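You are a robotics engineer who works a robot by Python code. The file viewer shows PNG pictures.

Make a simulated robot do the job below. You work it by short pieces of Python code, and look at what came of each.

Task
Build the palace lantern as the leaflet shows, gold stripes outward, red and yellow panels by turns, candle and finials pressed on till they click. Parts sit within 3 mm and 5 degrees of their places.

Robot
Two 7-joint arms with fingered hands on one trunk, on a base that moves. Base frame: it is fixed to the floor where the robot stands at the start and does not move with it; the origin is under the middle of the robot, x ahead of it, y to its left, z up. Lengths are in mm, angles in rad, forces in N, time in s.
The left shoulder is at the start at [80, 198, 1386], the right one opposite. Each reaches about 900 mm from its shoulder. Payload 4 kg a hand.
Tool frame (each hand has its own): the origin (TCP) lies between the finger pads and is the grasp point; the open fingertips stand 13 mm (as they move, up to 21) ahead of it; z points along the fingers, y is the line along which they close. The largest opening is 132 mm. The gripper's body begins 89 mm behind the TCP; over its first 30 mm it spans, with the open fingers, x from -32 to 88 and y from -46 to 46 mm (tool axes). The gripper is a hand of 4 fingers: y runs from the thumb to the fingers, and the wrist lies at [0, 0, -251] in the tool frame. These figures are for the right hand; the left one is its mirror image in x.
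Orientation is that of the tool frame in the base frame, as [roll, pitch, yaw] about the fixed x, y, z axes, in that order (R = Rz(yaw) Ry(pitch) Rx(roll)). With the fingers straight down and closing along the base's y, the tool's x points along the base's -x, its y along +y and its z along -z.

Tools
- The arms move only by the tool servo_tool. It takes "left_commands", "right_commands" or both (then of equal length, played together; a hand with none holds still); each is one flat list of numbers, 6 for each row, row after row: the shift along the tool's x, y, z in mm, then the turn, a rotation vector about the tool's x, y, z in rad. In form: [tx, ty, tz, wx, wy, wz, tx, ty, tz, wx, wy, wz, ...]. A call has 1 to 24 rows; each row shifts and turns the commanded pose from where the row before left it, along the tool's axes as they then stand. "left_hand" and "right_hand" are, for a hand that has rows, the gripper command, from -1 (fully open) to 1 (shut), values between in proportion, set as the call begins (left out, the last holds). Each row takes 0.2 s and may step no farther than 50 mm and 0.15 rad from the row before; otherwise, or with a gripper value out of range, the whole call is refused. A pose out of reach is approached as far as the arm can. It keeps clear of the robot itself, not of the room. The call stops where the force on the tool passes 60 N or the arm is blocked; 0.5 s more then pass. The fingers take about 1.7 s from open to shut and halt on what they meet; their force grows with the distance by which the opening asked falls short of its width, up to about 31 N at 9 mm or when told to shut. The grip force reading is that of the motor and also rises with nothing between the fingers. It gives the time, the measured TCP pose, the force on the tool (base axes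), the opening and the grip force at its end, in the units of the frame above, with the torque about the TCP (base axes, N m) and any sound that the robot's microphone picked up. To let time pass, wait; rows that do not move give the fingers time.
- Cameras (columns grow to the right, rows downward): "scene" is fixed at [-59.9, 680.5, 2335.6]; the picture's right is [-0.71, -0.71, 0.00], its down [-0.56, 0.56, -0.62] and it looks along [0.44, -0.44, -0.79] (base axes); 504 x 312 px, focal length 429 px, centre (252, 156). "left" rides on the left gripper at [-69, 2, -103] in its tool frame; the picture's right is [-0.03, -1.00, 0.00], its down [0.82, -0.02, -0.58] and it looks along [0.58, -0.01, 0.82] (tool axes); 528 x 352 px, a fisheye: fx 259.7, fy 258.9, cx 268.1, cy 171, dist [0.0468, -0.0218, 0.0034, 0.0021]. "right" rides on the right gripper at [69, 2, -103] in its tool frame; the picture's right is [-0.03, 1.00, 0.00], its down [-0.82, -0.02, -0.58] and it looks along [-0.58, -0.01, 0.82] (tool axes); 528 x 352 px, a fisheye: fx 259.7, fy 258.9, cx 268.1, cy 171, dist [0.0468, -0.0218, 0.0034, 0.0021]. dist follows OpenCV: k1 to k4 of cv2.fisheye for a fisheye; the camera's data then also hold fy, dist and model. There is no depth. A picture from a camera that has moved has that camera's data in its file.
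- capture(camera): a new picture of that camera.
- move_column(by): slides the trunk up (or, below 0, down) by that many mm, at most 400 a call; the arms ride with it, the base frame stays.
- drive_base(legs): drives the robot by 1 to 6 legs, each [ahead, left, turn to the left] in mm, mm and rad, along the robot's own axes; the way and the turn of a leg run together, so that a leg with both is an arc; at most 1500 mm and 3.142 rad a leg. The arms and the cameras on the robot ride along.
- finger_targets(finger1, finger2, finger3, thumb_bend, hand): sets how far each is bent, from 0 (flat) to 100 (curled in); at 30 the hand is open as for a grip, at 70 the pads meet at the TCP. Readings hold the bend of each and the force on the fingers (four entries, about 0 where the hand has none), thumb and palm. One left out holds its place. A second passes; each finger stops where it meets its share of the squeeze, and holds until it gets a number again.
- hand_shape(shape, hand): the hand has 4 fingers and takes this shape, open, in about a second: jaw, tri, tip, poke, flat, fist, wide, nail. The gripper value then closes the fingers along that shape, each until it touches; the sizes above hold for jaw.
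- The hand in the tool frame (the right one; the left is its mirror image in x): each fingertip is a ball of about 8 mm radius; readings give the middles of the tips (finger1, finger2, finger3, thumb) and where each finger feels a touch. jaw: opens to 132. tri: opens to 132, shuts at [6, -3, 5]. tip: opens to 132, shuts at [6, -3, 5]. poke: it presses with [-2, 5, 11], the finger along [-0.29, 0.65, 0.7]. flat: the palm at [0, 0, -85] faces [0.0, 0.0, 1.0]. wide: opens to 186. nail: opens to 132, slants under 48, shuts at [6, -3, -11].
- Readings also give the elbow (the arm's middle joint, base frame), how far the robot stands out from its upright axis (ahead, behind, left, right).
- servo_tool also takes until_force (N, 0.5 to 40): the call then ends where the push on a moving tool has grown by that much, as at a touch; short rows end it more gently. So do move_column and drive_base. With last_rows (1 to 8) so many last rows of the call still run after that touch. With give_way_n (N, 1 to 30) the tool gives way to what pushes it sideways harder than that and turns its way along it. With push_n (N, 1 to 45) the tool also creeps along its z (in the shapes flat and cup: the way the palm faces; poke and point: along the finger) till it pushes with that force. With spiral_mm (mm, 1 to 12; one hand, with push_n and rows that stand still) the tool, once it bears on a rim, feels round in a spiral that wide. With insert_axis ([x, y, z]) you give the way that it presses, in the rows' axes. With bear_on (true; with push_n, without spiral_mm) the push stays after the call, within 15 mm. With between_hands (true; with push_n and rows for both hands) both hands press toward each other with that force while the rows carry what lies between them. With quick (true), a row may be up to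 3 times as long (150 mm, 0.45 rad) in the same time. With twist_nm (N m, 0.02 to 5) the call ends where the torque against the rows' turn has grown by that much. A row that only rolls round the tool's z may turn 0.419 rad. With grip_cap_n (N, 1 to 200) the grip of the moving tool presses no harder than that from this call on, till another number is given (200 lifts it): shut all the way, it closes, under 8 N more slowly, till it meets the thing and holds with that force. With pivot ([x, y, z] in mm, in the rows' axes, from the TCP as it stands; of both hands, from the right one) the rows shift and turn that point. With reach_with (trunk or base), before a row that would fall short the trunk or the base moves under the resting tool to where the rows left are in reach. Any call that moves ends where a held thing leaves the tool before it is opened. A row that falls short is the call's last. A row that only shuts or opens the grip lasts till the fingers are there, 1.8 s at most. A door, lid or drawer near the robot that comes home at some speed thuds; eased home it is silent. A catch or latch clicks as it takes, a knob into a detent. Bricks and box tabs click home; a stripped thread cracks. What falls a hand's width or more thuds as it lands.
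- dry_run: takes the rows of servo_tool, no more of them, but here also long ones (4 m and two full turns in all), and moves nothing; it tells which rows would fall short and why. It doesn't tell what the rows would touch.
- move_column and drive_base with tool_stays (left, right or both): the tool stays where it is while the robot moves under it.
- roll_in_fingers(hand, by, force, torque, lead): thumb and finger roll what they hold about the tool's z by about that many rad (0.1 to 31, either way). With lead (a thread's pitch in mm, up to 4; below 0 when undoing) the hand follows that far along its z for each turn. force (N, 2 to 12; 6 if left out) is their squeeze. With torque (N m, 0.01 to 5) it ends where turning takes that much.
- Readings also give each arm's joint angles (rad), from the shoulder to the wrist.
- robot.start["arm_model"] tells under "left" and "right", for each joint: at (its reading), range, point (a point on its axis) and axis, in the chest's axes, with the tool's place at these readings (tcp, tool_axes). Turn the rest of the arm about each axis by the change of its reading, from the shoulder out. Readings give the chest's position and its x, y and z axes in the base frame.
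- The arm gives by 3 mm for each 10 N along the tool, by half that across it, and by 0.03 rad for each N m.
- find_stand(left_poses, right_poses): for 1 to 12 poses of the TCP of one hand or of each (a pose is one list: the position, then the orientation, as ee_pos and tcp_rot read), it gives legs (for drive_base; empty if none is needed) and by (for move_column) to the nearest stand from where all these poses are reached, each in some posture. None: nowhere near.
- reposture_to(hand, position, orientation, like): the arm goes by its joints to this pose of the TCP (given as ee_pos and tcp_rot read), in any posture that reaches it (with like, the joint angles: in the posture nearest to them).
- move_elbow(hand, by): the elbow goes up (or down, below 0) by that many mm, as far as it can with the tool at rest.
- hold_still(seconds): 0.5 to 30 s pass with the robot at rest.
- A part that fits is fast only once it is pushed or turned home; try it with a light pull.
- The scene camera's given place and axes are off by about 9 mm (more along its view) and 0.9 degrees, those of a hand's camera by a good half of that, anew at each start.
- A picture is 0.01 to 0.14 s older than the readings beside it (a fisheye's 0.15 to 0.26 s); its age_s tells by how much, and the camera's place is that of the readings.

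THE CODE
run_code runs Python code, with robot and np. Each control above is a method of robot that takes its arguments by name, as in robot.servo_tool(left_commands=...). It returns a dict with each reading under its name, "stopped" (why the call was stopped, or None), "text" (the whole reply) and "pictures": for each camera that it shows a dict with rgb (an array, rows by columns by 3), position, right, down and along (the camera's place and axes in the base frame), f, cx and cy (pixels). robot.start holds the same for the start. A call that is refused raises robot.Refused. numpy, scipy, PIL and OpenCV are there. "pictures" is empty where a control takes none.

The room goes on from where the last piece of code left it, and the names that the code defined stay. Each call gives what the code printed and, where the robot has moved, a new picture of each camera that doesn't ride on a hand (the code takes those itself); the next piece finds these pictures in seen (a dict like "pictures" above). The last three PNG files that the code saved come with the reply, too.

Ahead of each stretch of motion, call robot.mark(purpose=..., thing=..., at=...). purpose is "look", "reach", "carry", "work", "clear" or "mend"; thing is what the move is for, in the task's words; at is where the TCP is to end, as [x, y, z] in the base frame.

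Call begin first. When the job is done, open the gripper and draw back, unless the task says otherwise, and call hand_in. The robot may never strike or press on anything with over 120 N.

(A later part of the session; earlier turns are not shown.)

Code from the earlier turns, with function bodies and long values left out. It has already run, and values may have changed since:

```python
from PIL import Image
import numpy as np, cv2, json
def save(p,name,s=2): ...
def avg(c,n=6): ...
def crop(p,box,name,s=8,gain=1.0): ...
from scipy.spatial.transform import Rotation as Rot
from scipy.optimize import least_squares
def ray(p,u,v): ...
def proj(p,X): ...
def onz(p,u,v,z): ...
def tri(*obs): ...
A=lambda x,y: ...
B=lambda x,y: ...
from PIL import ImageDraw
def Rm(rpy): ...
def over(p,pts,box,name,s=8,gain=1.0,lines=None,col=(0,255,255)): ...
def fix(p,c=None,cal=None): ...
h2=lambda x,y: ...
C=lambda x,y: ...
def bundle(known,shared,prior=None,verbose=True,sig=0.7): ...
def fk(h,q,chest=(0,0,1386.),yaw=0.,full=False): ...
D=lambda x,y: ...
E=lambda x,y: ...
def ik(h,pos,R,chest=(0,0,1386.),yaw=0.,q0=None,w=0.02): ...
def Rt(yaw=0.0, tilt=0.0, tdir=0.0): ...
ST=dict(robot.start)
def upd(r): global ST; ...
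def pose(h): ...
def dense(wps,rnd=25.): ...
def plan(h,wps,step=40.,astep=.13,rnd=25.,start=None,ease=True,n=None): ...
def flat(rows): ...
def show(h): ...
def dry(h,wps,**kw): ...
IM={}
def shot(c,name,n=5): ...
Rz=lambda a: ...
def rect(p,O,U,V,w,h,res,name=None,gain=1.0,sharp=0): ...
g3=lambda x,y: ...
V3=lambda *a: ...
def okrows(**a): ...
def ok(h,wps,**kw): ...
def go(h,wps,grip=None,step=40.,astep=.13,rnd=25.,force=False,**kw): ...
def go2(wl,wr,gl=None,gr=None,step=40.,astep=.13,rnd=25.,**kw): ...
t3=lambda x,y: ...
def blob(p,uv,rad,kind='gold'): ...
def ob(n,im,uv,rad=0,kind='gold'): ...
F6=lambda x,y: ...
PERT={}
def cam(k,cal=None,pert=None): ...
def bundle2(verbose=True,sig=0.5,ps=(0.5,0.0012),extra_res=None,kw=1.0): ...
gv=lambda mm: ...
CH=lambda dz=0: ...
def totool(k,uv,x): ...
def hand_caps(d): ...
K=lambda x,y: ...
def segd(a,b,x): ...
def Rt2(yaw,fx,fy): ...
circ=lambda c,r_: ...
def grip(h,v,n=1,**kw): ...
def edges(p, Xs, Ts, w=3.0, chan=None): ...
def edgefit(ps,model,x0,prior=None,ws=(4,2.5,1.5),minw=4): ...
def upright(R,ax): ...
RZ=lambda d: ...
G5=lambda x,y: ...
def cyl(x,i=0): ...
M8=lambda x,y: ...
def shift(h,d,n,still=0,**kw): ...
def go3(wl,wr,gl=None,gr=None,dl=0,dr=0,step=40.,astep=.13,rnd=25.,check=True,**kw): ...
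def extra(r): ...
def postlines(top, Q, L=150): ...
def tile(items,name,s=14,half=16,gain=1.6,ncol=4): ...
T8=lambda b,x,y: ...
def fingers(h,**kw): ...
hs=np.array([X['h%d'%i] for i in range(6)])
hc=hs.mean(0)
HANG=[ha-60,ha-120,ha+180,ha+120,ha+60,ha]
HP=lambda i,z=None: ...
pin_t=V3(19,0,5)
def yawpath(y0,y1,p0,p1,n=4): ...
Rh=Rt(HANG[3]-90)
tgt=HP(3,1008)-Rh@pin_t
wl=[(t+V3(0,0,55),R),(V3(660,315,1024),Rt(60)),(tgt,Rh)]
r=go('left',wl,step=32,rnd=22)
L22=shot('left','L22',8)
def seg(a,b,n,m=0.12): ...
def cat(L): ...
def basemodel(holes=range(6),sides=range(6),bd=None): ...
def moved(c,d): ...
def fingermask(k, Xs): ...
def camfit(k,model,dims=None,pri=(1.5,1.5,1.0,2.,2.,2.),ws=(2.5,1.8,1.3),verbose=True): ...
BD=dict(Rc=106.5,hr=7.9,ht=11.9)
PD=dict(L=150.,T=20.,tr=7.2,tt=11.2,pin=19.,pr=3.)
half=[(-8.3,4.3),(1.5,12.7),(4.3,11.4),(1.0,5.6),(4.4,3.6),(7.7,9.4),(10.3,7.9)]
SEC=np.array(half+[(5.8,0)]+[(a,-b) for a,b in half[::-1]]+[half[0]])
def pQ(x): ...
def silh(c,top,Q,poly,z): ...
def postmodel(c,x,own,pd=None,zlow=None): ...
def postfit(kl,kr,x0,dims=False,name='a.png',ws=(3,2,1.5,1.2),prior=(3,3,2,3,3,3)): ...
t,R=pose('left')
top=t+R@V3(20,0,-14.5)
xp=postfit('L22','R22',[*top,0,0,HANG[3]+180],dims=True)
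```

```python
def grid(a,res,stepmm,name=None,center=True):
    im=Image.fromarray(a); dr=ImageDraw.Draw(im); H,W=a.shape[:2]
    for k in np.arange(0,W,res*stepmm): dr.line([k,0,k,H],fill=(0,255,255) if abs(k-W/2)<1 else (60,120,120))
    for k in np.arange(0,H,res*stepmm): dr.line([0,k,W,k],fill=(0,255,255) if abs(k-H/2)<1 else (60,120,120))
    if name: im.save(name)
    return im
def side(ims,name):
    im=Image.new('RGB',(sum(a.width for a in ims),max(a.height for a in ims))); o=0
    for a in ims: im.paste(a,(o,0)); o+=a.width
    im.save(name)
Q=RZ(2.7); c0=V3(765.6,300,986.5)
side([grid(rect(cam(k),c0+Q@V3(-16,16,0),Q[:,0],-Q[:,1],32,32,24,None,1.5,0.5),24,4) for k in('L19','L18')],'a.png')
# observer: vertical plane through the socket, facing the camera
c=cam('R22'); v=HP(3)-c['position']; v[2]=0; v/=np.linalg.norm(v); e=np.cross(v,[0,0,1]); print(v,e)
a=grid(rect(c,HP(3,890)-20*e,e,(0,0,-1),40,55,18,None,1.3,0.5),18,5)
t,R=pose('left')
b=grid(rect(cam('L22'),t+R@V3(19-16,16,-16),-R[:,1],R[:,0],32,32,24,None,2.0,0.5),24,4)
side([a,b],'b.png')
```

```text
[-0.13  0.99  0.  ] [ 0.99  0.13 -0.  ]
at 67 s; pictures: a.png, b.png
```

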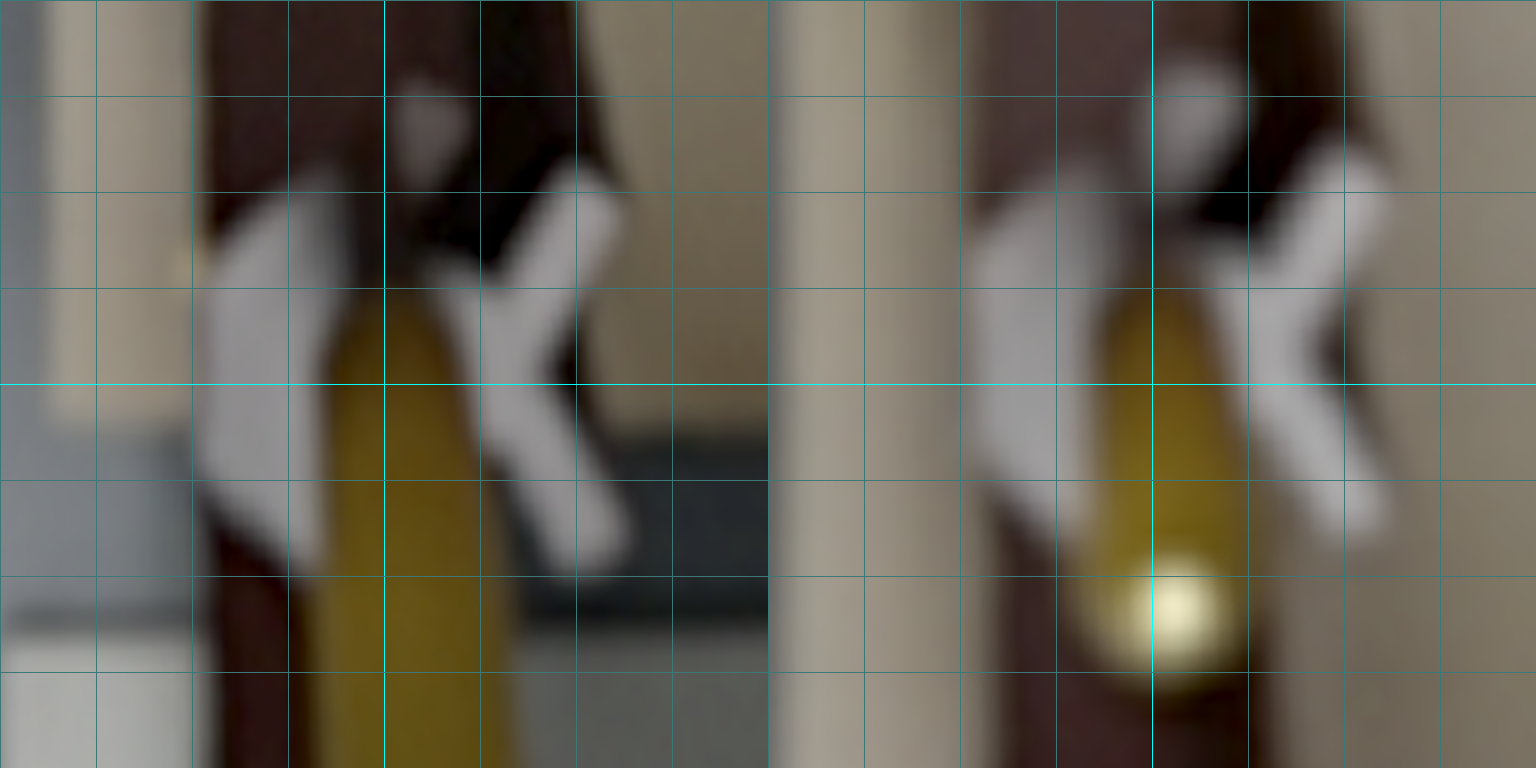

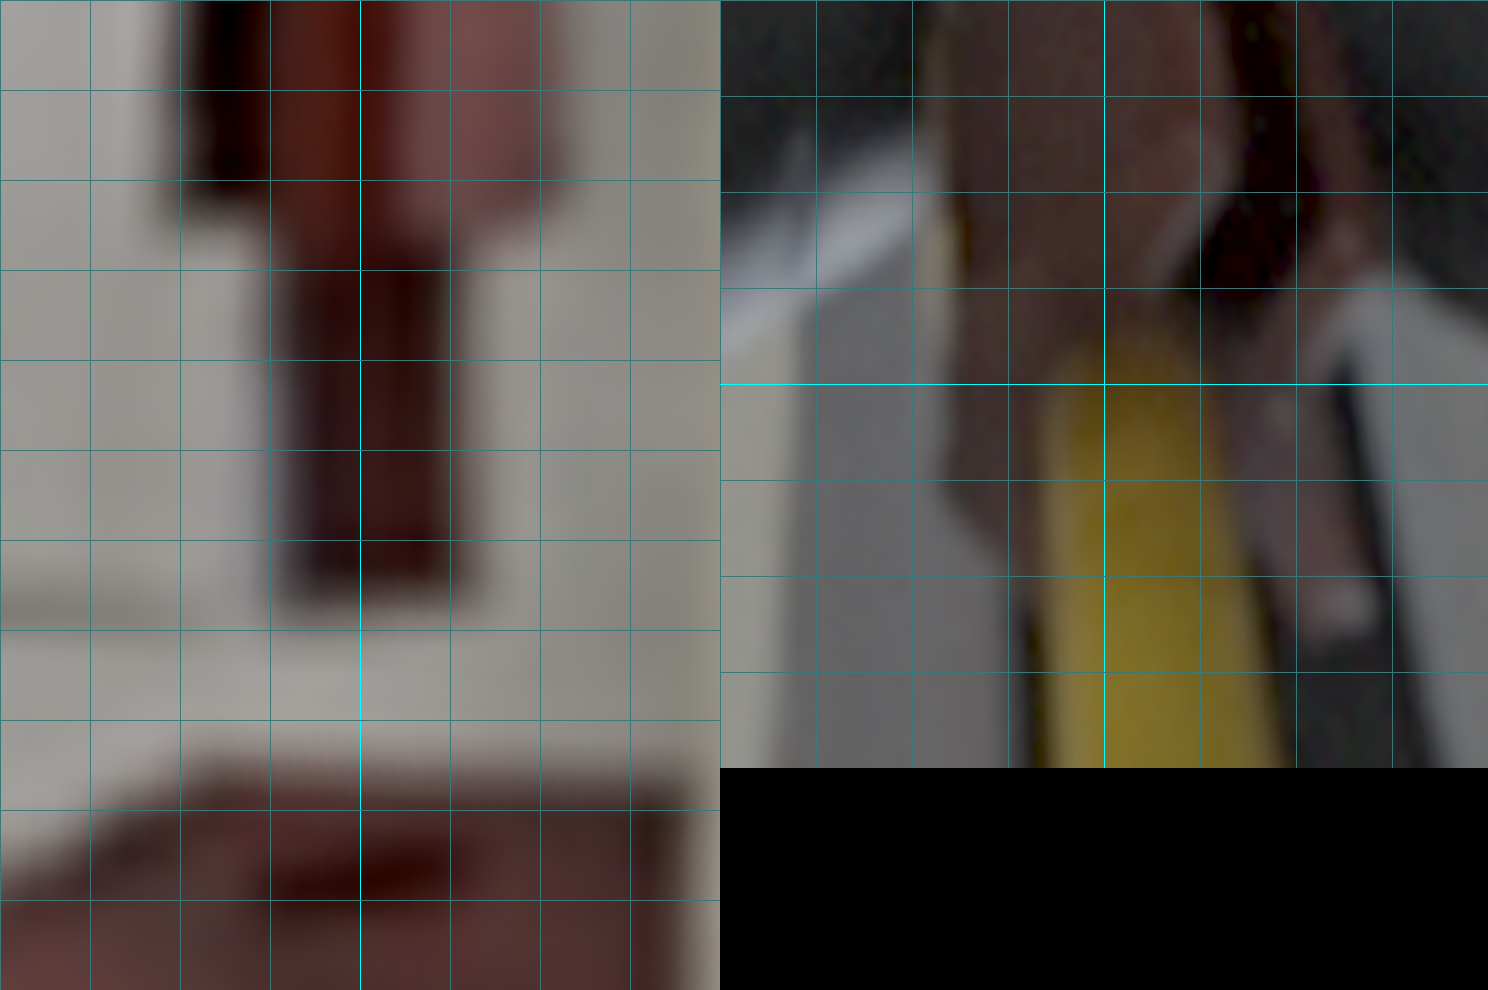

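```python
PD=dict(L=151.,T=20.,tr=5.6,tt=9.6,pin=17.5,pr=3.3)
half=[(-7.9,4.6),(1.0,12.2),(3.5,10.9),(0.8,5.4),(4.5,3.6),(7.6,8.9),(9.9,7.2)]
SEC=np.array(half+[(6.5,0)]+[(a,-b) for a,b in half[::-1]]+[half[0]])
t,R=pose('left'); top=t+PERT['L22'][:3]+R@V3(20.3,-0.3,-16.5)
xp=postfit('L22','R22',[*top,0,0,HANG[3]+178],dims=True,ws=(2,1.5,1.2),prior=(2,2,1.5,2,2,1))
print('tenon tip',xp[:3]-pQ(xp)[:,2]*(xp[6]+xp[7]),'socket',HP(3))
```

```text
post [ 558.57  280.25 1030.16    0.52    0.64  302.74  148.25   25.05   16.56] sd [0.22 0.2  0.88 0.27 0.19 0.   2.66 2.56 0.82] med 0.22
tenon tip [557.46 281.15 856.86] socket [557.32 280.75 840.66]
at 67 s; pictures: a.png
```

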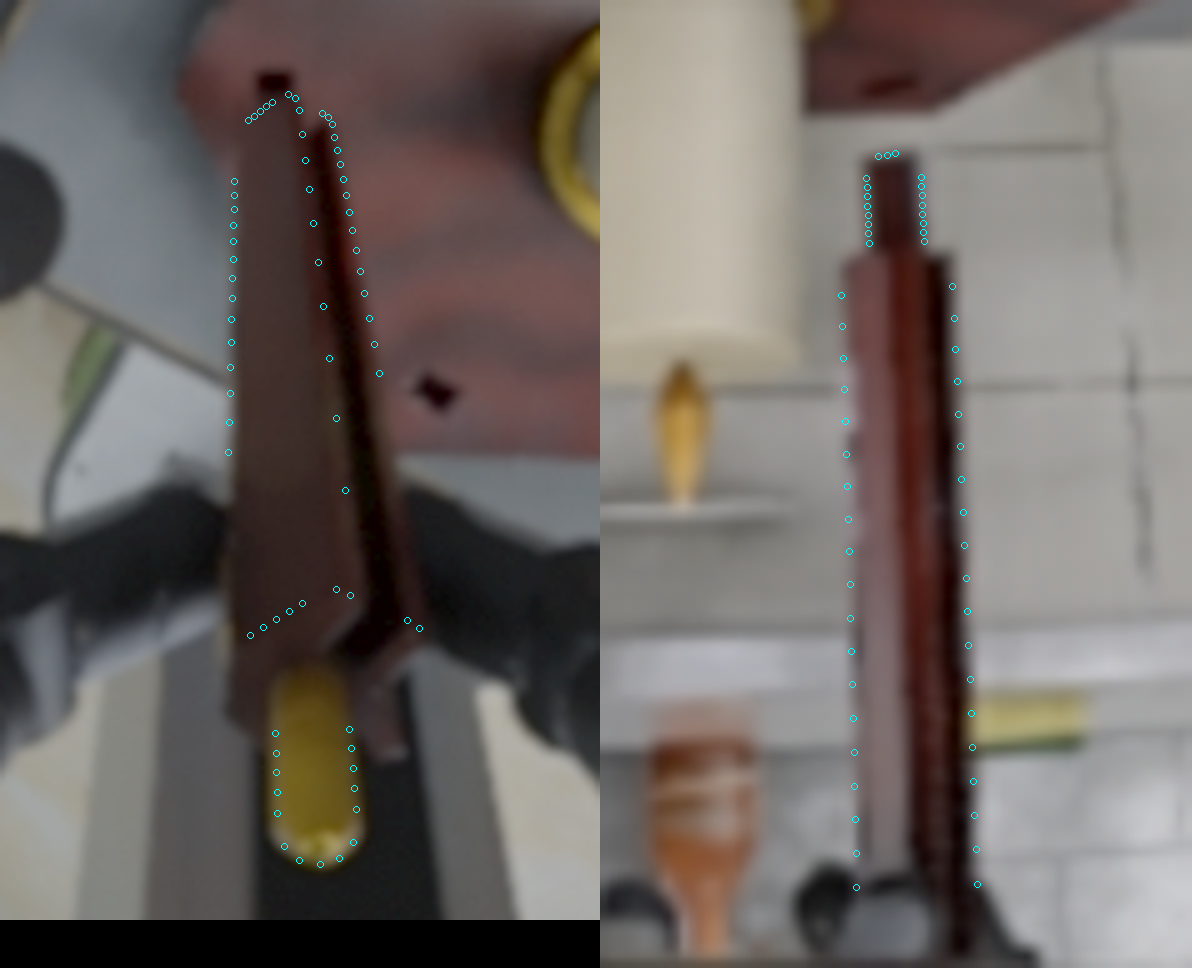

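```python
robot.mark(purpose='carry',thing='post',at=[573,291,975])
z0=pose('left')[0][2]
r=shift('left',(-0.2,-0.3,-41),14,until_force=3.5)
print('went',z0-pose('left')[0][2],r.get('left_touch'),ST['left_finger forces'])
L23=shot('left','L23',6); R23=shot('right','R23',6)
side([over(cam('L23'),None,(220,20,340,260),None,4,1.7),over(cam('R23'),None,(255,190,335,310),None,8,1.3)],'a.png')
```

```text
STOPPED: stopped in row 9 (left hand): the force on the tool changed by as much as was asked; the commanded pose now lies on the row's line, as far along as the tool got
{'stopped in row 9 (left hand)': "the force on the tool changed by as much as was asked; the commanded pose now lies on the row's line, as far along as the tool got"} []
left pos [574.9 288.8 994.1] rot [-3.138, -0.007, -2.573] F [-0.2, -0.4, 0.6] T [-0.03, 0.02, -0.05] open 56.4 grip 11.4 q [0.372, -0.585, 1.293, 1.222, 2.15, 2.513, -2.447] chest z 1417.4 t 69.4
went 18.100000000000023 [None, [18.5, 6.2, 4.4], [19.1, -7.7, 3.7], None] [0.0, 11.2, 12.2, 0.1, 0.0, 0.1]
at 69 s; pictures: scene, a.png
```

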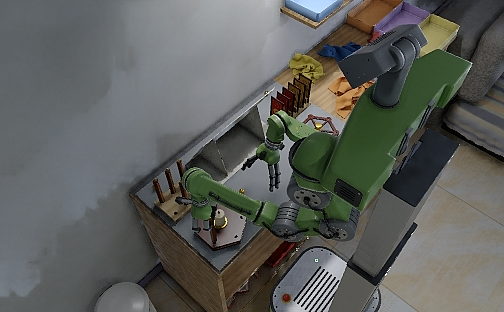

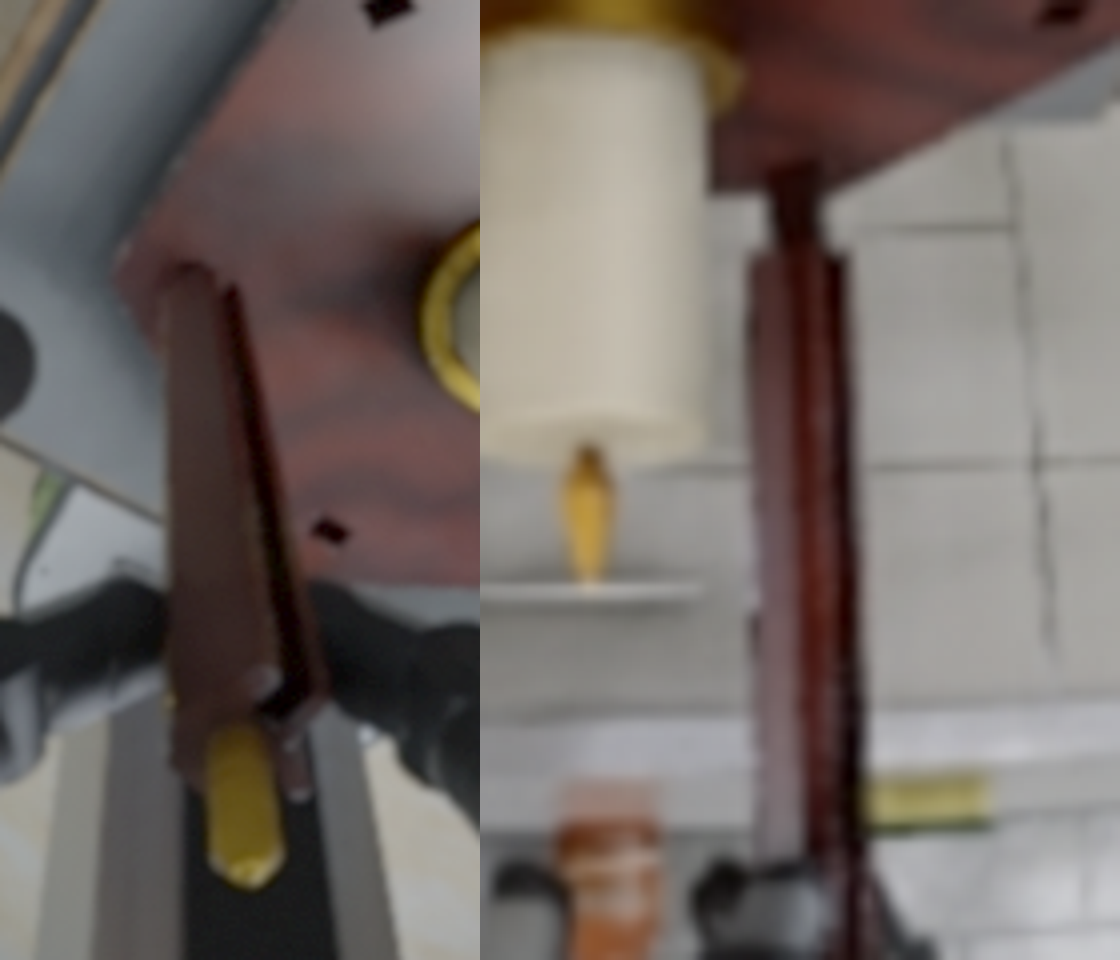

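```python
def postmodel(c,x,own,pd=None,zlow=None,xs=None):
    pd=pd or PD; top=V3(*x[:3]); Q=pQ(x); L=pd['L']; P=lambda s,z:top+Q@V3(s[0],s[1],z); out=[]
    xs=x if xs is None else xs; top0=V3(*xs[:3]); Q0=pQ(xs); cl=Q0.T@(c['position']-top0)
    for s in silh(c,top0,Q0,SEC[:-1],-L/2): out.append(seg(P(s,-L),P(s,-45 if own else -5),14 if own else 22,.03))
    if own:
        sg=np.sign(cl[1]); h=[(a,b*sg) for a,b in half]
        for a,b,n in((0,1,4),(1,2,1),(5,6,1)):
            out.append(seg(P(h[a],-L),P(h[b],-L),n,.3 if n>1 else .5))
        out.append(seg(P(h[2],-L),P(h[2],-10),10,.05))
        pc=P((0,0),pd['pin']); v=pc-c['position']; v/=np.linalg.norm(v); e1=np.cross(v,Q[:,2]); e1/=np.linalg.norm(e1); e2=np.cross(e1,v)
        for sg in(1,-1): out.append(seg(P((0,0),4)+sg*pd['pr']*e1,pc+sg*pd['pr']*e1,5))
        a=np.radians([30,60,90,120,150]); out.append((pc+pd['pr']*(np.cos(a)[:,None]*e1+np.sin(a)[:,None]*e2),-np.sin(a)[:,None]*e1+np.cos(a)[:,None]*e2))
    elif zlow is None:
        tn=np.array([(sx*pd['tr']/2,sy*pd['tt']/2) for sx,sy in((1,1),(-1,1),(-1,-1),(1,-1))])
        for s in silh(c,top0,Q0,tn,-L): out.append(seg(P(s,-L-pd['T']+2),P(s,-L-5),8))
        for k in range(4):
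            a,b=tn[k],tn[(k+1)%4]; m=(a+b)/2
            if m@(cl[:2]-m)>0 and abs(np.cross(np.append(b-a,0),np.append(cl[:2],0))[2])/np.linalg.norm(cl[:2])>5: out.append(seg(P(a,-L-pd['T']),P(b,-L-pd['T']),3,.3))
    return cat(out)
def postfit(kl,kr,x0,dims=False,name='a.png',ws=(2.5,1.8,1.3),prior=(2,2,1.5,2,2,1.5),zlow=None):
    cs=[cam(k) for k in(kl,kr) if k]; x0=np.array(x0,float)
    def model(x,i):
        pd=dict(PD)
        if dims: pd.update(L=x[6],T=x[7],pin=x[8])
        P,T=postmodel(cs[i],x,i==0,pd,zlow,x0); return P[vis[i]],T[vis[i]]
    vis=[]
    for i,c in enumerate(cs):
        uv=proj(c,postmodel(c,x0,i==0,None,zlow)[0]); vis.append((uv[:,1]<312)&(uv[:,1]>3))
    x,sd,m=edgefit(cs,model,list(x0)+([PD['L'],PD['T'],PD['pin']] if dims else []),np.array(list(prior)+([2,2,2] if dims else [])),ws=ws)
    ims=[]
    for i,c in enumerate(cs):
        P=model(x,i)[0]; uv=proj(c,P); u0=int(uv[:,0].mean()); v0=int(uv[:,1].min())-18; H=int(np.ptp(uv[:,1]))+30; s=max(3,int(1000/H))
        ims.append(over(c,P,(u0-int(250/s),v0,u0+int(250/s),v0+H),None,s,1.7 if i==0 else 1.3))
    side(ims,name); print('post',x,'sd',sd,'med',round(m,2)); return x
PD.update(L=152.,T=21.,pin=17.,pr=3.5)
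def tip(x): return x[:3]-pQ(x)[:,2]*(PD['L']+PD['T'])
def off(x,i): d=RZ(HANG[i]).T@(tip(x)-HP(i)); print('tenon off (out,side,up)',d,'world',tip(x)-HP(i),'lean deg',np.degrees(x[3:5]/100),'yaw err',(x[5]-HANG[i])%360-180); return tip(x)-HP(i)
for kl,kr in(('L22','R22'),('L23','R23')):
    camfit(kl,lambda d:basemodel(holes=(4,5,0,2),sides=(3,4,5,1))); camfit(kr,lambda d:basemodel(holes=(0,1,2,5),sides=(0,1,5,2,4)))
    s_=IM[kl]['st']; t=np.array(s_['left_ee_pos']); R=Rm(s_['left_tcp_rot']); top=t+PERT[kl][:3]+R@V3(20.3,-0.3,-17.5)
    xp=postfit(kl,kr,[*top,0,0,HANG[3]+179],name=kl+'.png'); off(xp,3); print('top in tool',R.T@(xp[:3]-t-PERT[kl][:3]))
```

```text
L22 [ 0.01 -1.04  0.35 -1.51 -0.11  3.96] n 69 med 0.17
R22 [ 1.2   1.89 -1.4   3.58 -0.8   7.48] n 108 med 0.11
post [ 558.62  280.5  1029.67    0.32    0.62  304.21] sd [0.19 0.16 0.24 0.16 0.17 0.66] med 0.18
tenon off (out,side,up) [ 0.13 -0.35 16.01] world [ 0.22  0.3  16.01] lean deg [0.18 0.36] yaw err 1.7113331845379207
top in tool [ 17.62   0.04 -17.  ]
L23 [ 0.41  0.67 -0.69  0.4   0.07  5.7 ] n 63 med 0.19
R23 [ 1.44  1.96 -2.02  4.15  0.4   5.64] n 108 med 0.11
post [ 561.18  278.91 1012.88    1.43    2.15  305.99] sd [0.25 0.21 0.31 0.21 0.22 0.71] med 0.23
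tenon off (out,side,up) [ 0.46 -0.47 -0.72] world [ 0.15  0.64 -0.72] lean deg [0.82 1.23] yaw err 3.4825010423707
top in tool [ 17.73  -1.36 -19.34]
at 69 s; pictures: L22.png, L23.png
```

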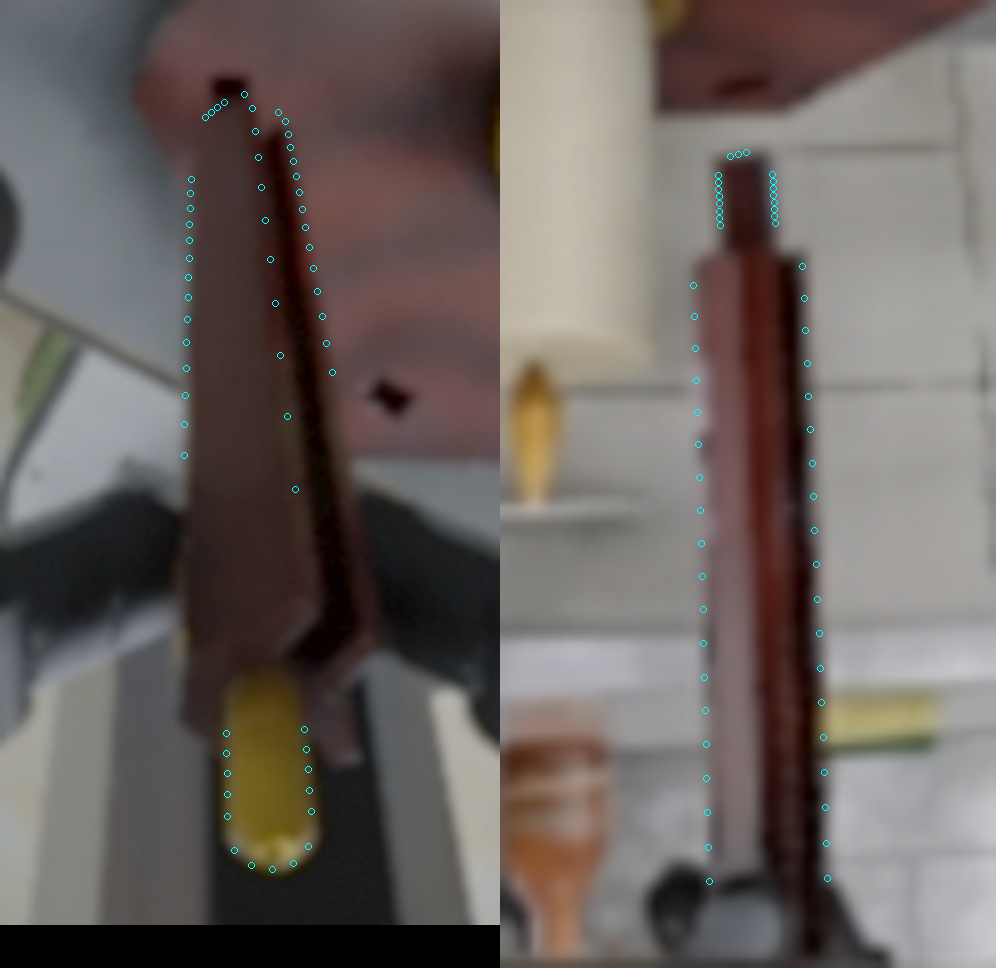

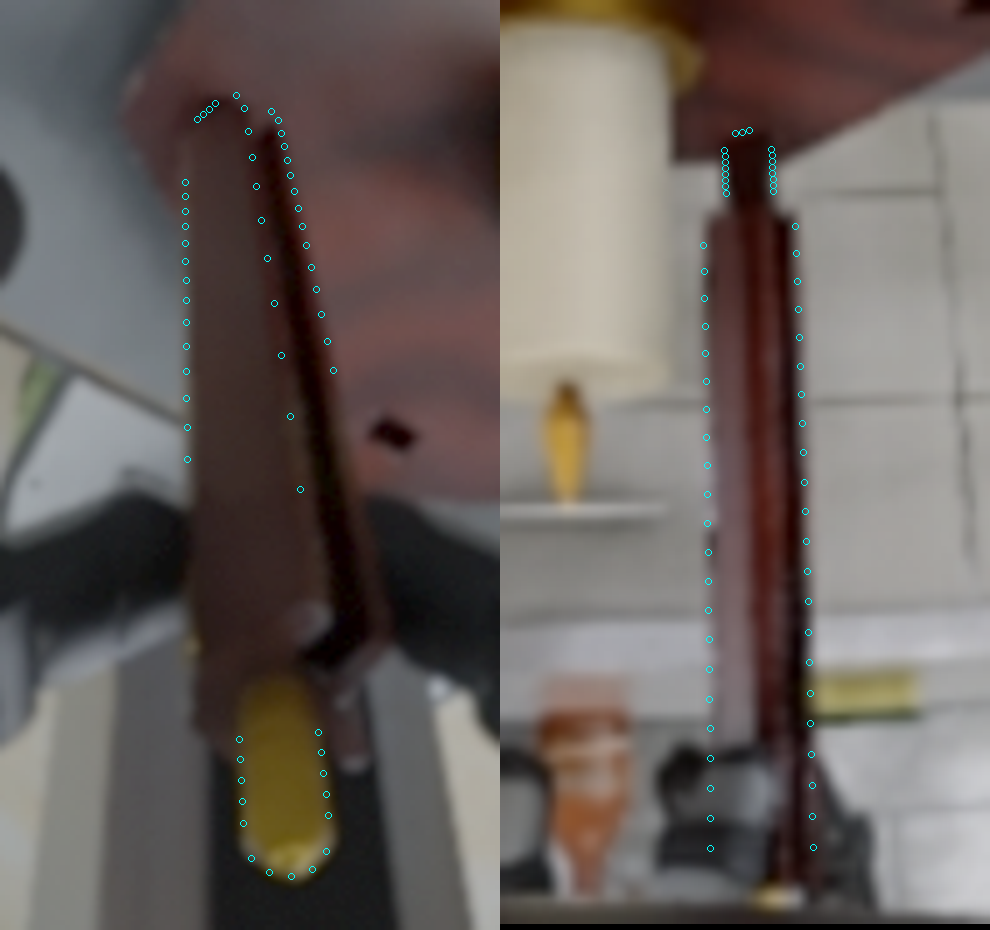

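```python
L23=shot('left','L23',24); R23=shot('right','R23',24)
def hole(i,z=None,hr=8.2,ht=12.2):
    Q=RZ(HANG[i]); c=HP(i,z); return [c+Q@V3(sx*hr/2,sy*ht/2,0) for sx,sy in((1,1),(-1,1),(-1,-1),(1,-1),(1,1))]
def zoom(k,P,half=14,s=24,lines=None,pts=None,stretch=True):
    c=dict(cam(k)); uv=proj(c,P)[0]; b=(int(uv[0])-half,int(uv[1])-half,int(uv[0])+half,int(uv[1])+half)
    a=c['rgb'].astype(np.float32); a=a+1.0*(a-cv2.GaussianBlur(a,(0,0),1.2)); w=a[max(b[1],0):b[3],max(b[0],0):b[2]]; lo,hi=np.percentile(w,1),np.percentile(w,85)
    c['rgb']=np.clip((a-lo)/(hi-lo)*200,0,255).astype(np.uint8); return over(c,pts,b,None,s,1.0,lines)
a=[zoom(k,HP(3),lines=[hole(3)]) for k in('L22','L23')]; side(a,'a.png')
a=[zoom(k,HP(3,850),lines=[hole(3),hole(3,857)]) for k in('R22','R23')]; side(a,'b.png')
```

```text
at 69 s; pictures: a.png, b.png
```

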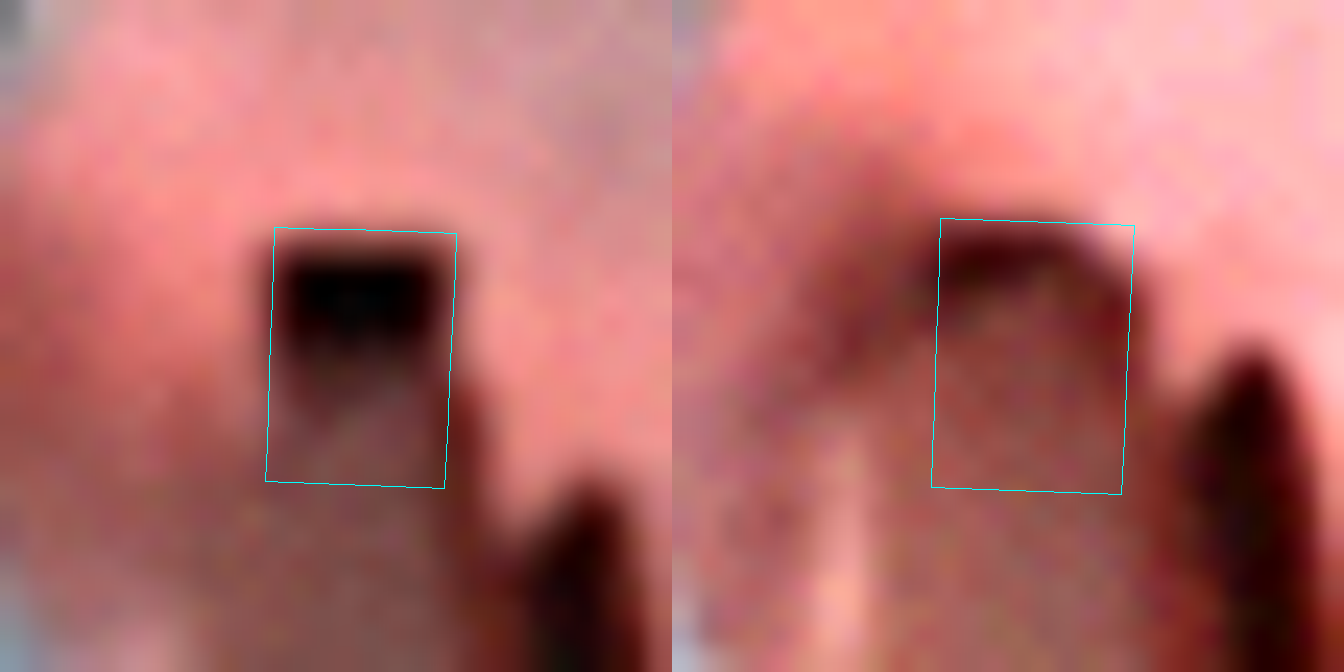

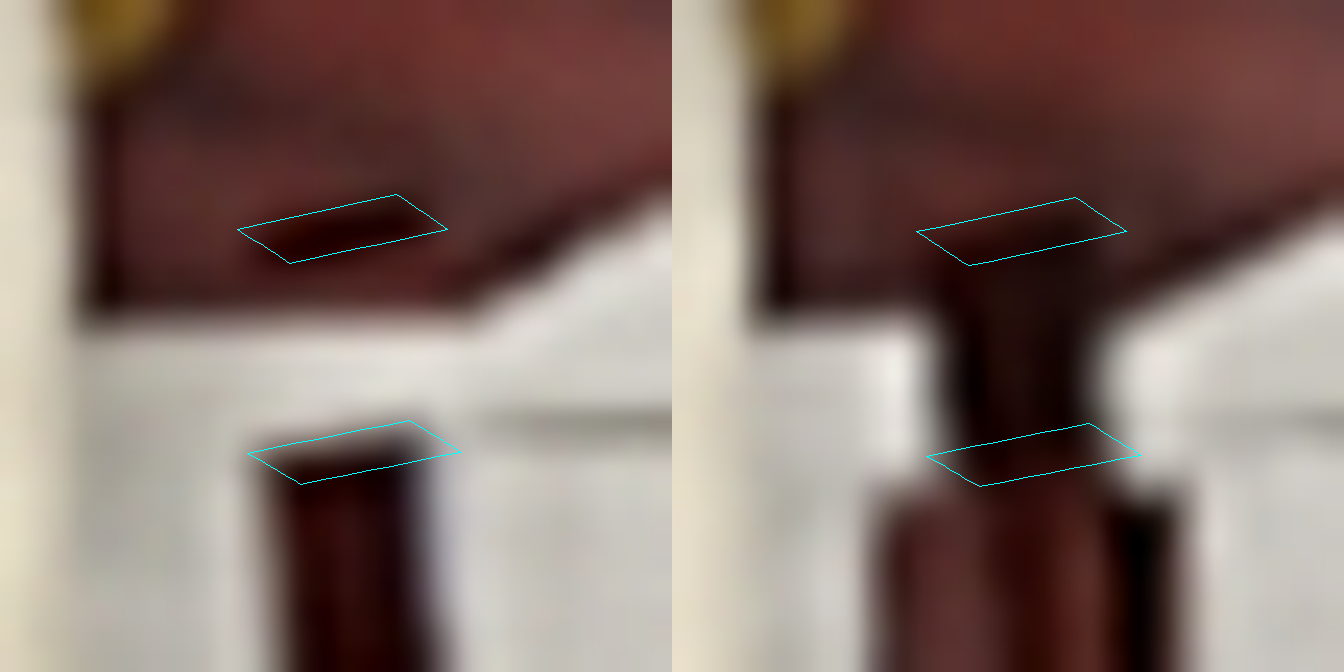

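```python
OUT=lambda i:RZ(HANG[i])[:,0]
def measure(i,tag,lh,ls,rh=(0,1,2,5),rs=(0,1,5,2,4),px=18.5,pz=-18,n=10,zlow=None):
    kl,kr='L'+tag,'R'+tag; shot('left',kl,n); shot('right',kr,n)
    camfit(kl,lambda d:basemodel(holes=lh,sides=ls)); camfit(kr,lambda d:basemodel(holes=rh,sides=rs))
    t,R=pose('left'); top=t+PERT[kl][:3]+R@V3(px,-0.3,pz)
    x=postfit(kl,kr,[*top,0,0,HANG[i]+181],name='a.png',ws=(3.5,2.5,1.8,1.3),zlow=zlow); d=off(x,i); print('top in tool',R.T@(x[:3]-t-PERT[kl][:3]))
    z=tip(x)[2]
    side([zoom(kl,HP(i,z),s=20,lines=[hole(i),hole(i,z,5.6,9.6)]),zoom(kr,HP(i,z+5),s=20,lines=[hole(i),hole(i,z+12,5.6,9.6)])],'b.png')
    return x,d
robot.mark(purpose='mend',thing='post',at=[573,291,975])
r=shift('left',2.0*OUT(3)+V3(0,0,4),2)
xp,d=measure(3,'24',(4,5,0,2),(3,4,5,1),pz=-19.3)
```

```text
left pos [573.9 290.5 999.5] rot [-3.138, -0.007, -2.57] F [-0.4, -0.1, -0.3] T [0.0, -0.03, -0.02] open 56.4 grip 11.5 q [0.379, -0.595, 1.316, 1.216, 2.138, 2.529, -2.466] chest z 1417.4 t 70.1
L24 [-0.77  0.14  0.37 -1.    0.61  5.22] n 65 med 0.18
R24 [ 2.52  0.86 -1.07  2.42  0.44  5.25] n 108 med 0.12
post [ 559.64  281.97 1018.44    0.9     2.1   297.44] sd [0.26 0.22 0.33 0.2  0.2  0.96] med 0.24
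tenon off (out,side,up) [ 3.05 -0.38  4.83] world [-1.32  2.77  4.83] lean deg [0.52 1.21] yaw err -5.0675587969147955
top in tool [ 16.17  -0.06 -18.46]
at 70 s; pictures: scene, a.png, b.png
```

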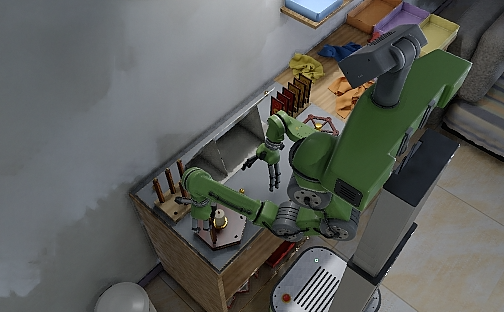

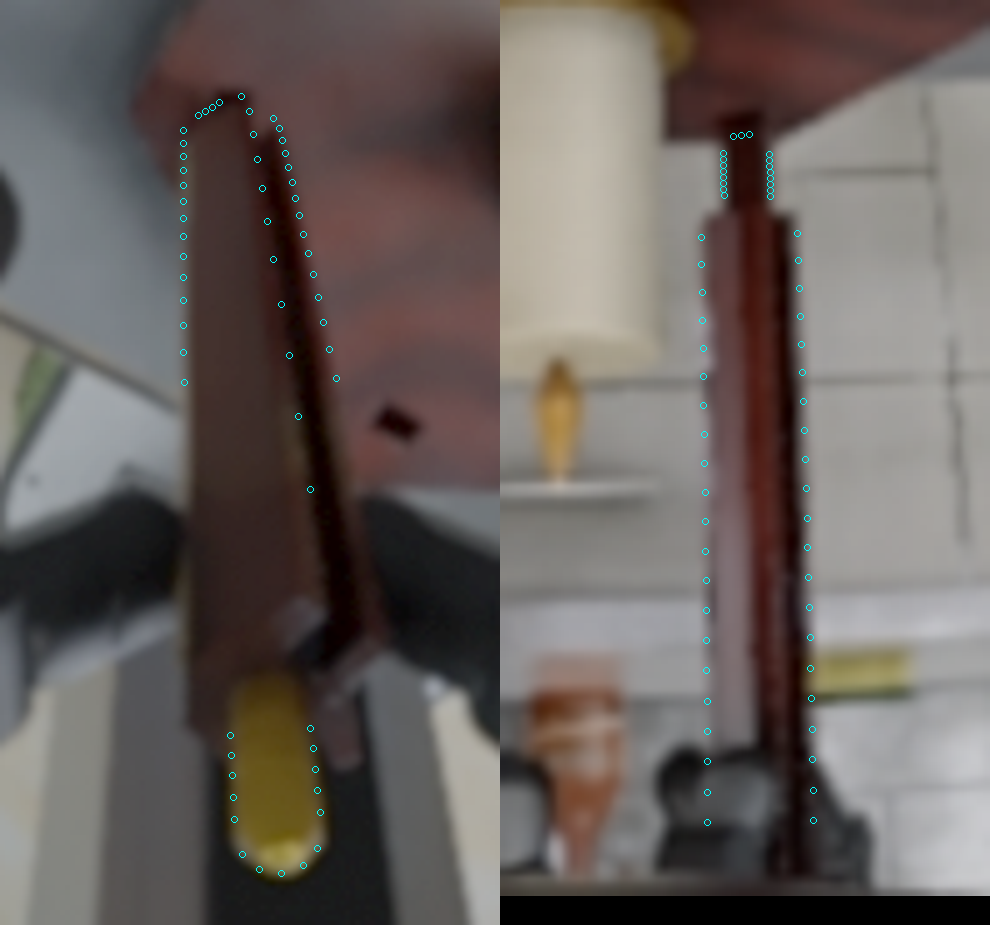

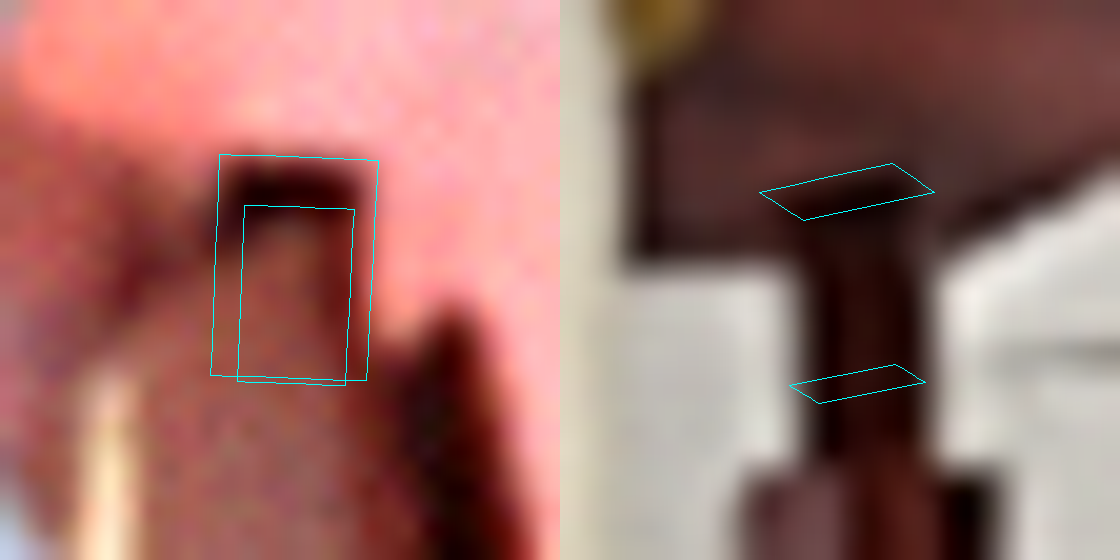

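```python
def sec_at(top,Q,z): return [top+Q@V3(a,b,z) for a,b in SEC]
Qf=pQ(xp); zf=tip(xp)[2]+21
a=zoom('L24',HP(3,zf),half=18,s=16,lines=[sec_at(xp[:3],Qf,-152),hole(3)])
b=zoom('L24',HP(3,zf),half=18,s=16,lines=[sec_at(HP(3,zf),RZ(HANG[3]+180),0),hole(3)])
c=zoom('L21',V3(765.6,300,834.5),half=18,s=16,lines=[sec_at(V3(765.6,300,834.5),RZ(2.7),0)])
side([a,b,c],'a.png')
```

```text
at 70 s; pictures: a.png
```

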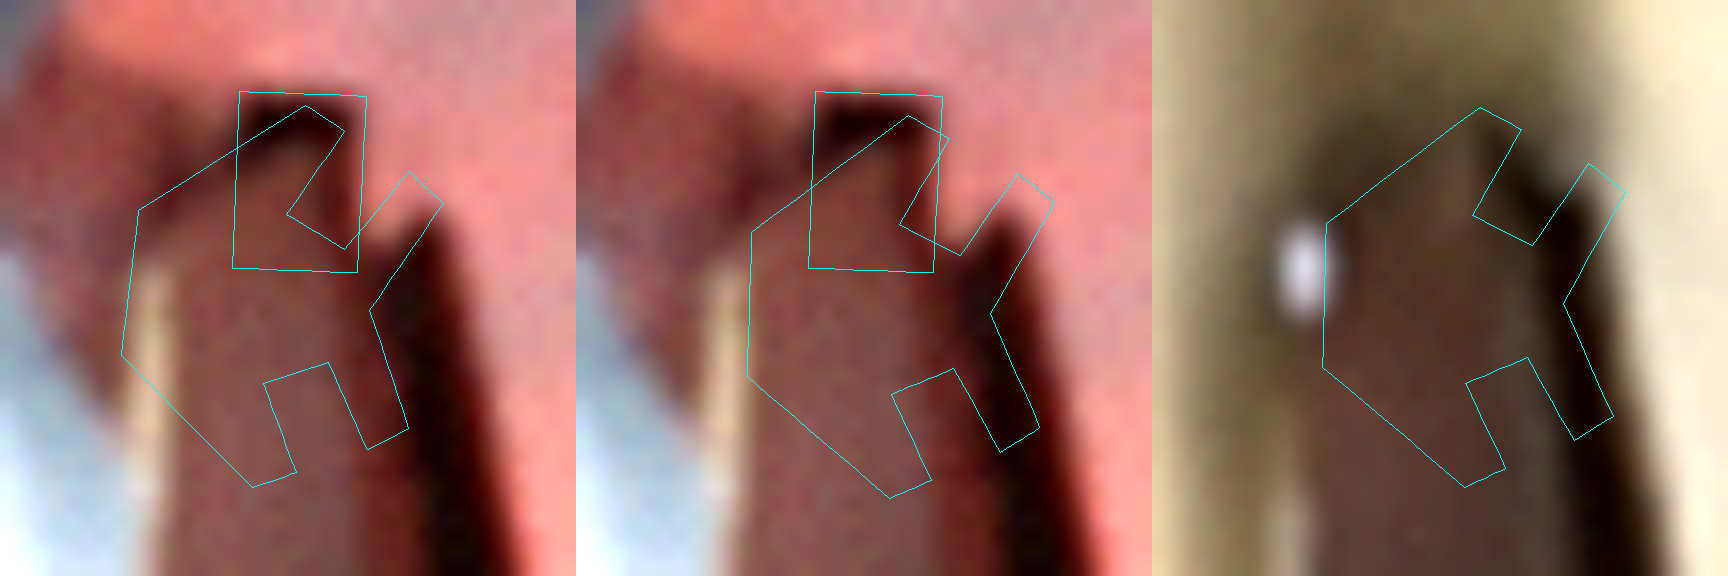

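```python
SIDE=lambda i:RZ(HANG[i])[:,1]
t,R=pose('left'); z0=t[2]
d0=-0.3*OUT(3)-0.6*SIDE(3)+V3(0,0,-2)
rows=[list(R.T@d0)+[0,0,0]]+[list(R.T@V3(0,0,-1.0))+[0,0,0]]*7+[list(R.T@V3(0,0,-2.5))+[0,0,0]]*8
robot.mark(purpose='carry',thing='post',at=[573,291,973])
r=upd(robot.servo_tool(left_commands=flat(rows),until_force=2.5)); extra(r); show('left'); print('went',z0-pose('left')[0][2],r.get('left_touch'))
L25=shot('left','L25',8); R25=shot('right','R25',8)
side([over(cam('L25'),None,(220,20,340,260),None,4,1.7),over(cam('R25'),None,(255,190,335,310),None,8,1.3)],'a.png')
```

```text
STOPPED: stopped in row 7 (left hand): the force on the tool changed by as much as was asked; the commanded pose now lies on the row's line, as far along as the tool got
{'stopped in row 7 (left hand)': "the force on the tool changed by as much as was asked; the commanded pose now lies on the row's line, as far along as the tool got"} []
left pos [572.2 289.8 994.3] rot [-3.138, -0.006, -2.574] F [1.0, -0.3, 0.4] T [-0.04, 0.01, -0.02] open 56.4 grip 11.6 q [0.379, -0.592, 1.297, 1.227, 2.152, 2.513, -2.454] chest z 1417.4 t 72.1
went 5.2000000000000455 [None, [18.7, 6.6, 4.2], [19.0, -7.9, 3.6], None]
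at 72 s; pictures: scene, a.png
```

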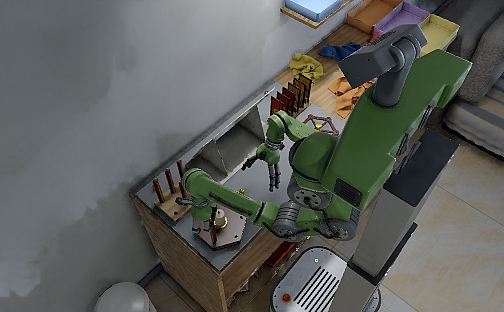

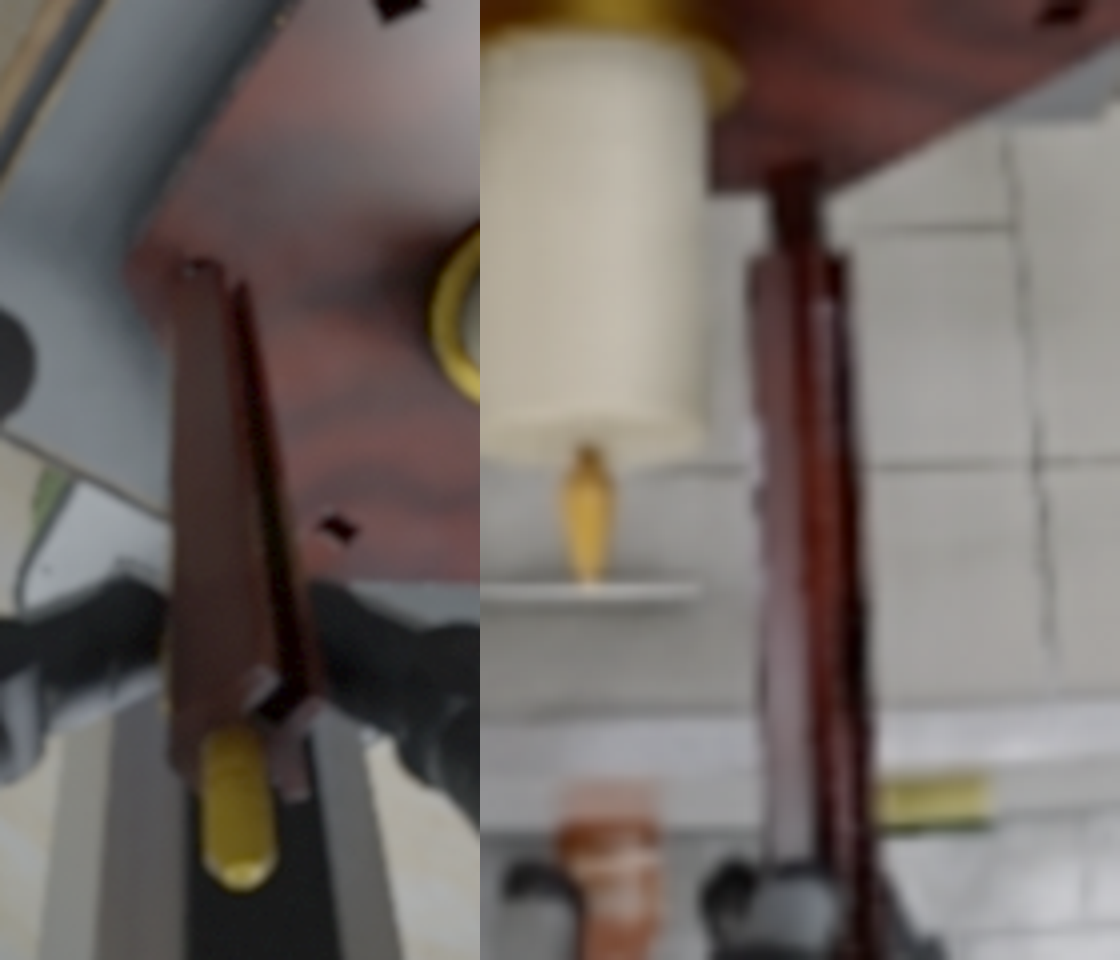

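```python
xp,d=measure(3,'25',(4,5,0,2),(3,4,5,1),pz=-19.3)
print('top minus socket',xp[:3]-HP(3))
```

```text
L25 [ 0.74  0.16  0.9  -0.43  0.85  5.16] n 64 med 0.19
R25 [ 2.06  0.55 -1.45  3.14  0.88  3.27] n 108 med 0.11
post [ 558.64  280.46 1013.33    1.47    0.37  298.49] sd [0.21 0.17 0.24 0.19 0.17 1.21] med 0.24
tenon off (out,side,up) [ 1.53 -1.78 -0.32] world [ 0.68  2.25 -0.32] lean deg [0.84 0.21] yaw err -4.013368991916195
top in tool [ 17.28  -0.38 -18.02]
top minus socket [  1.32  -0.29 172.67]
at 72 s; pictures: a.png, b.png
```

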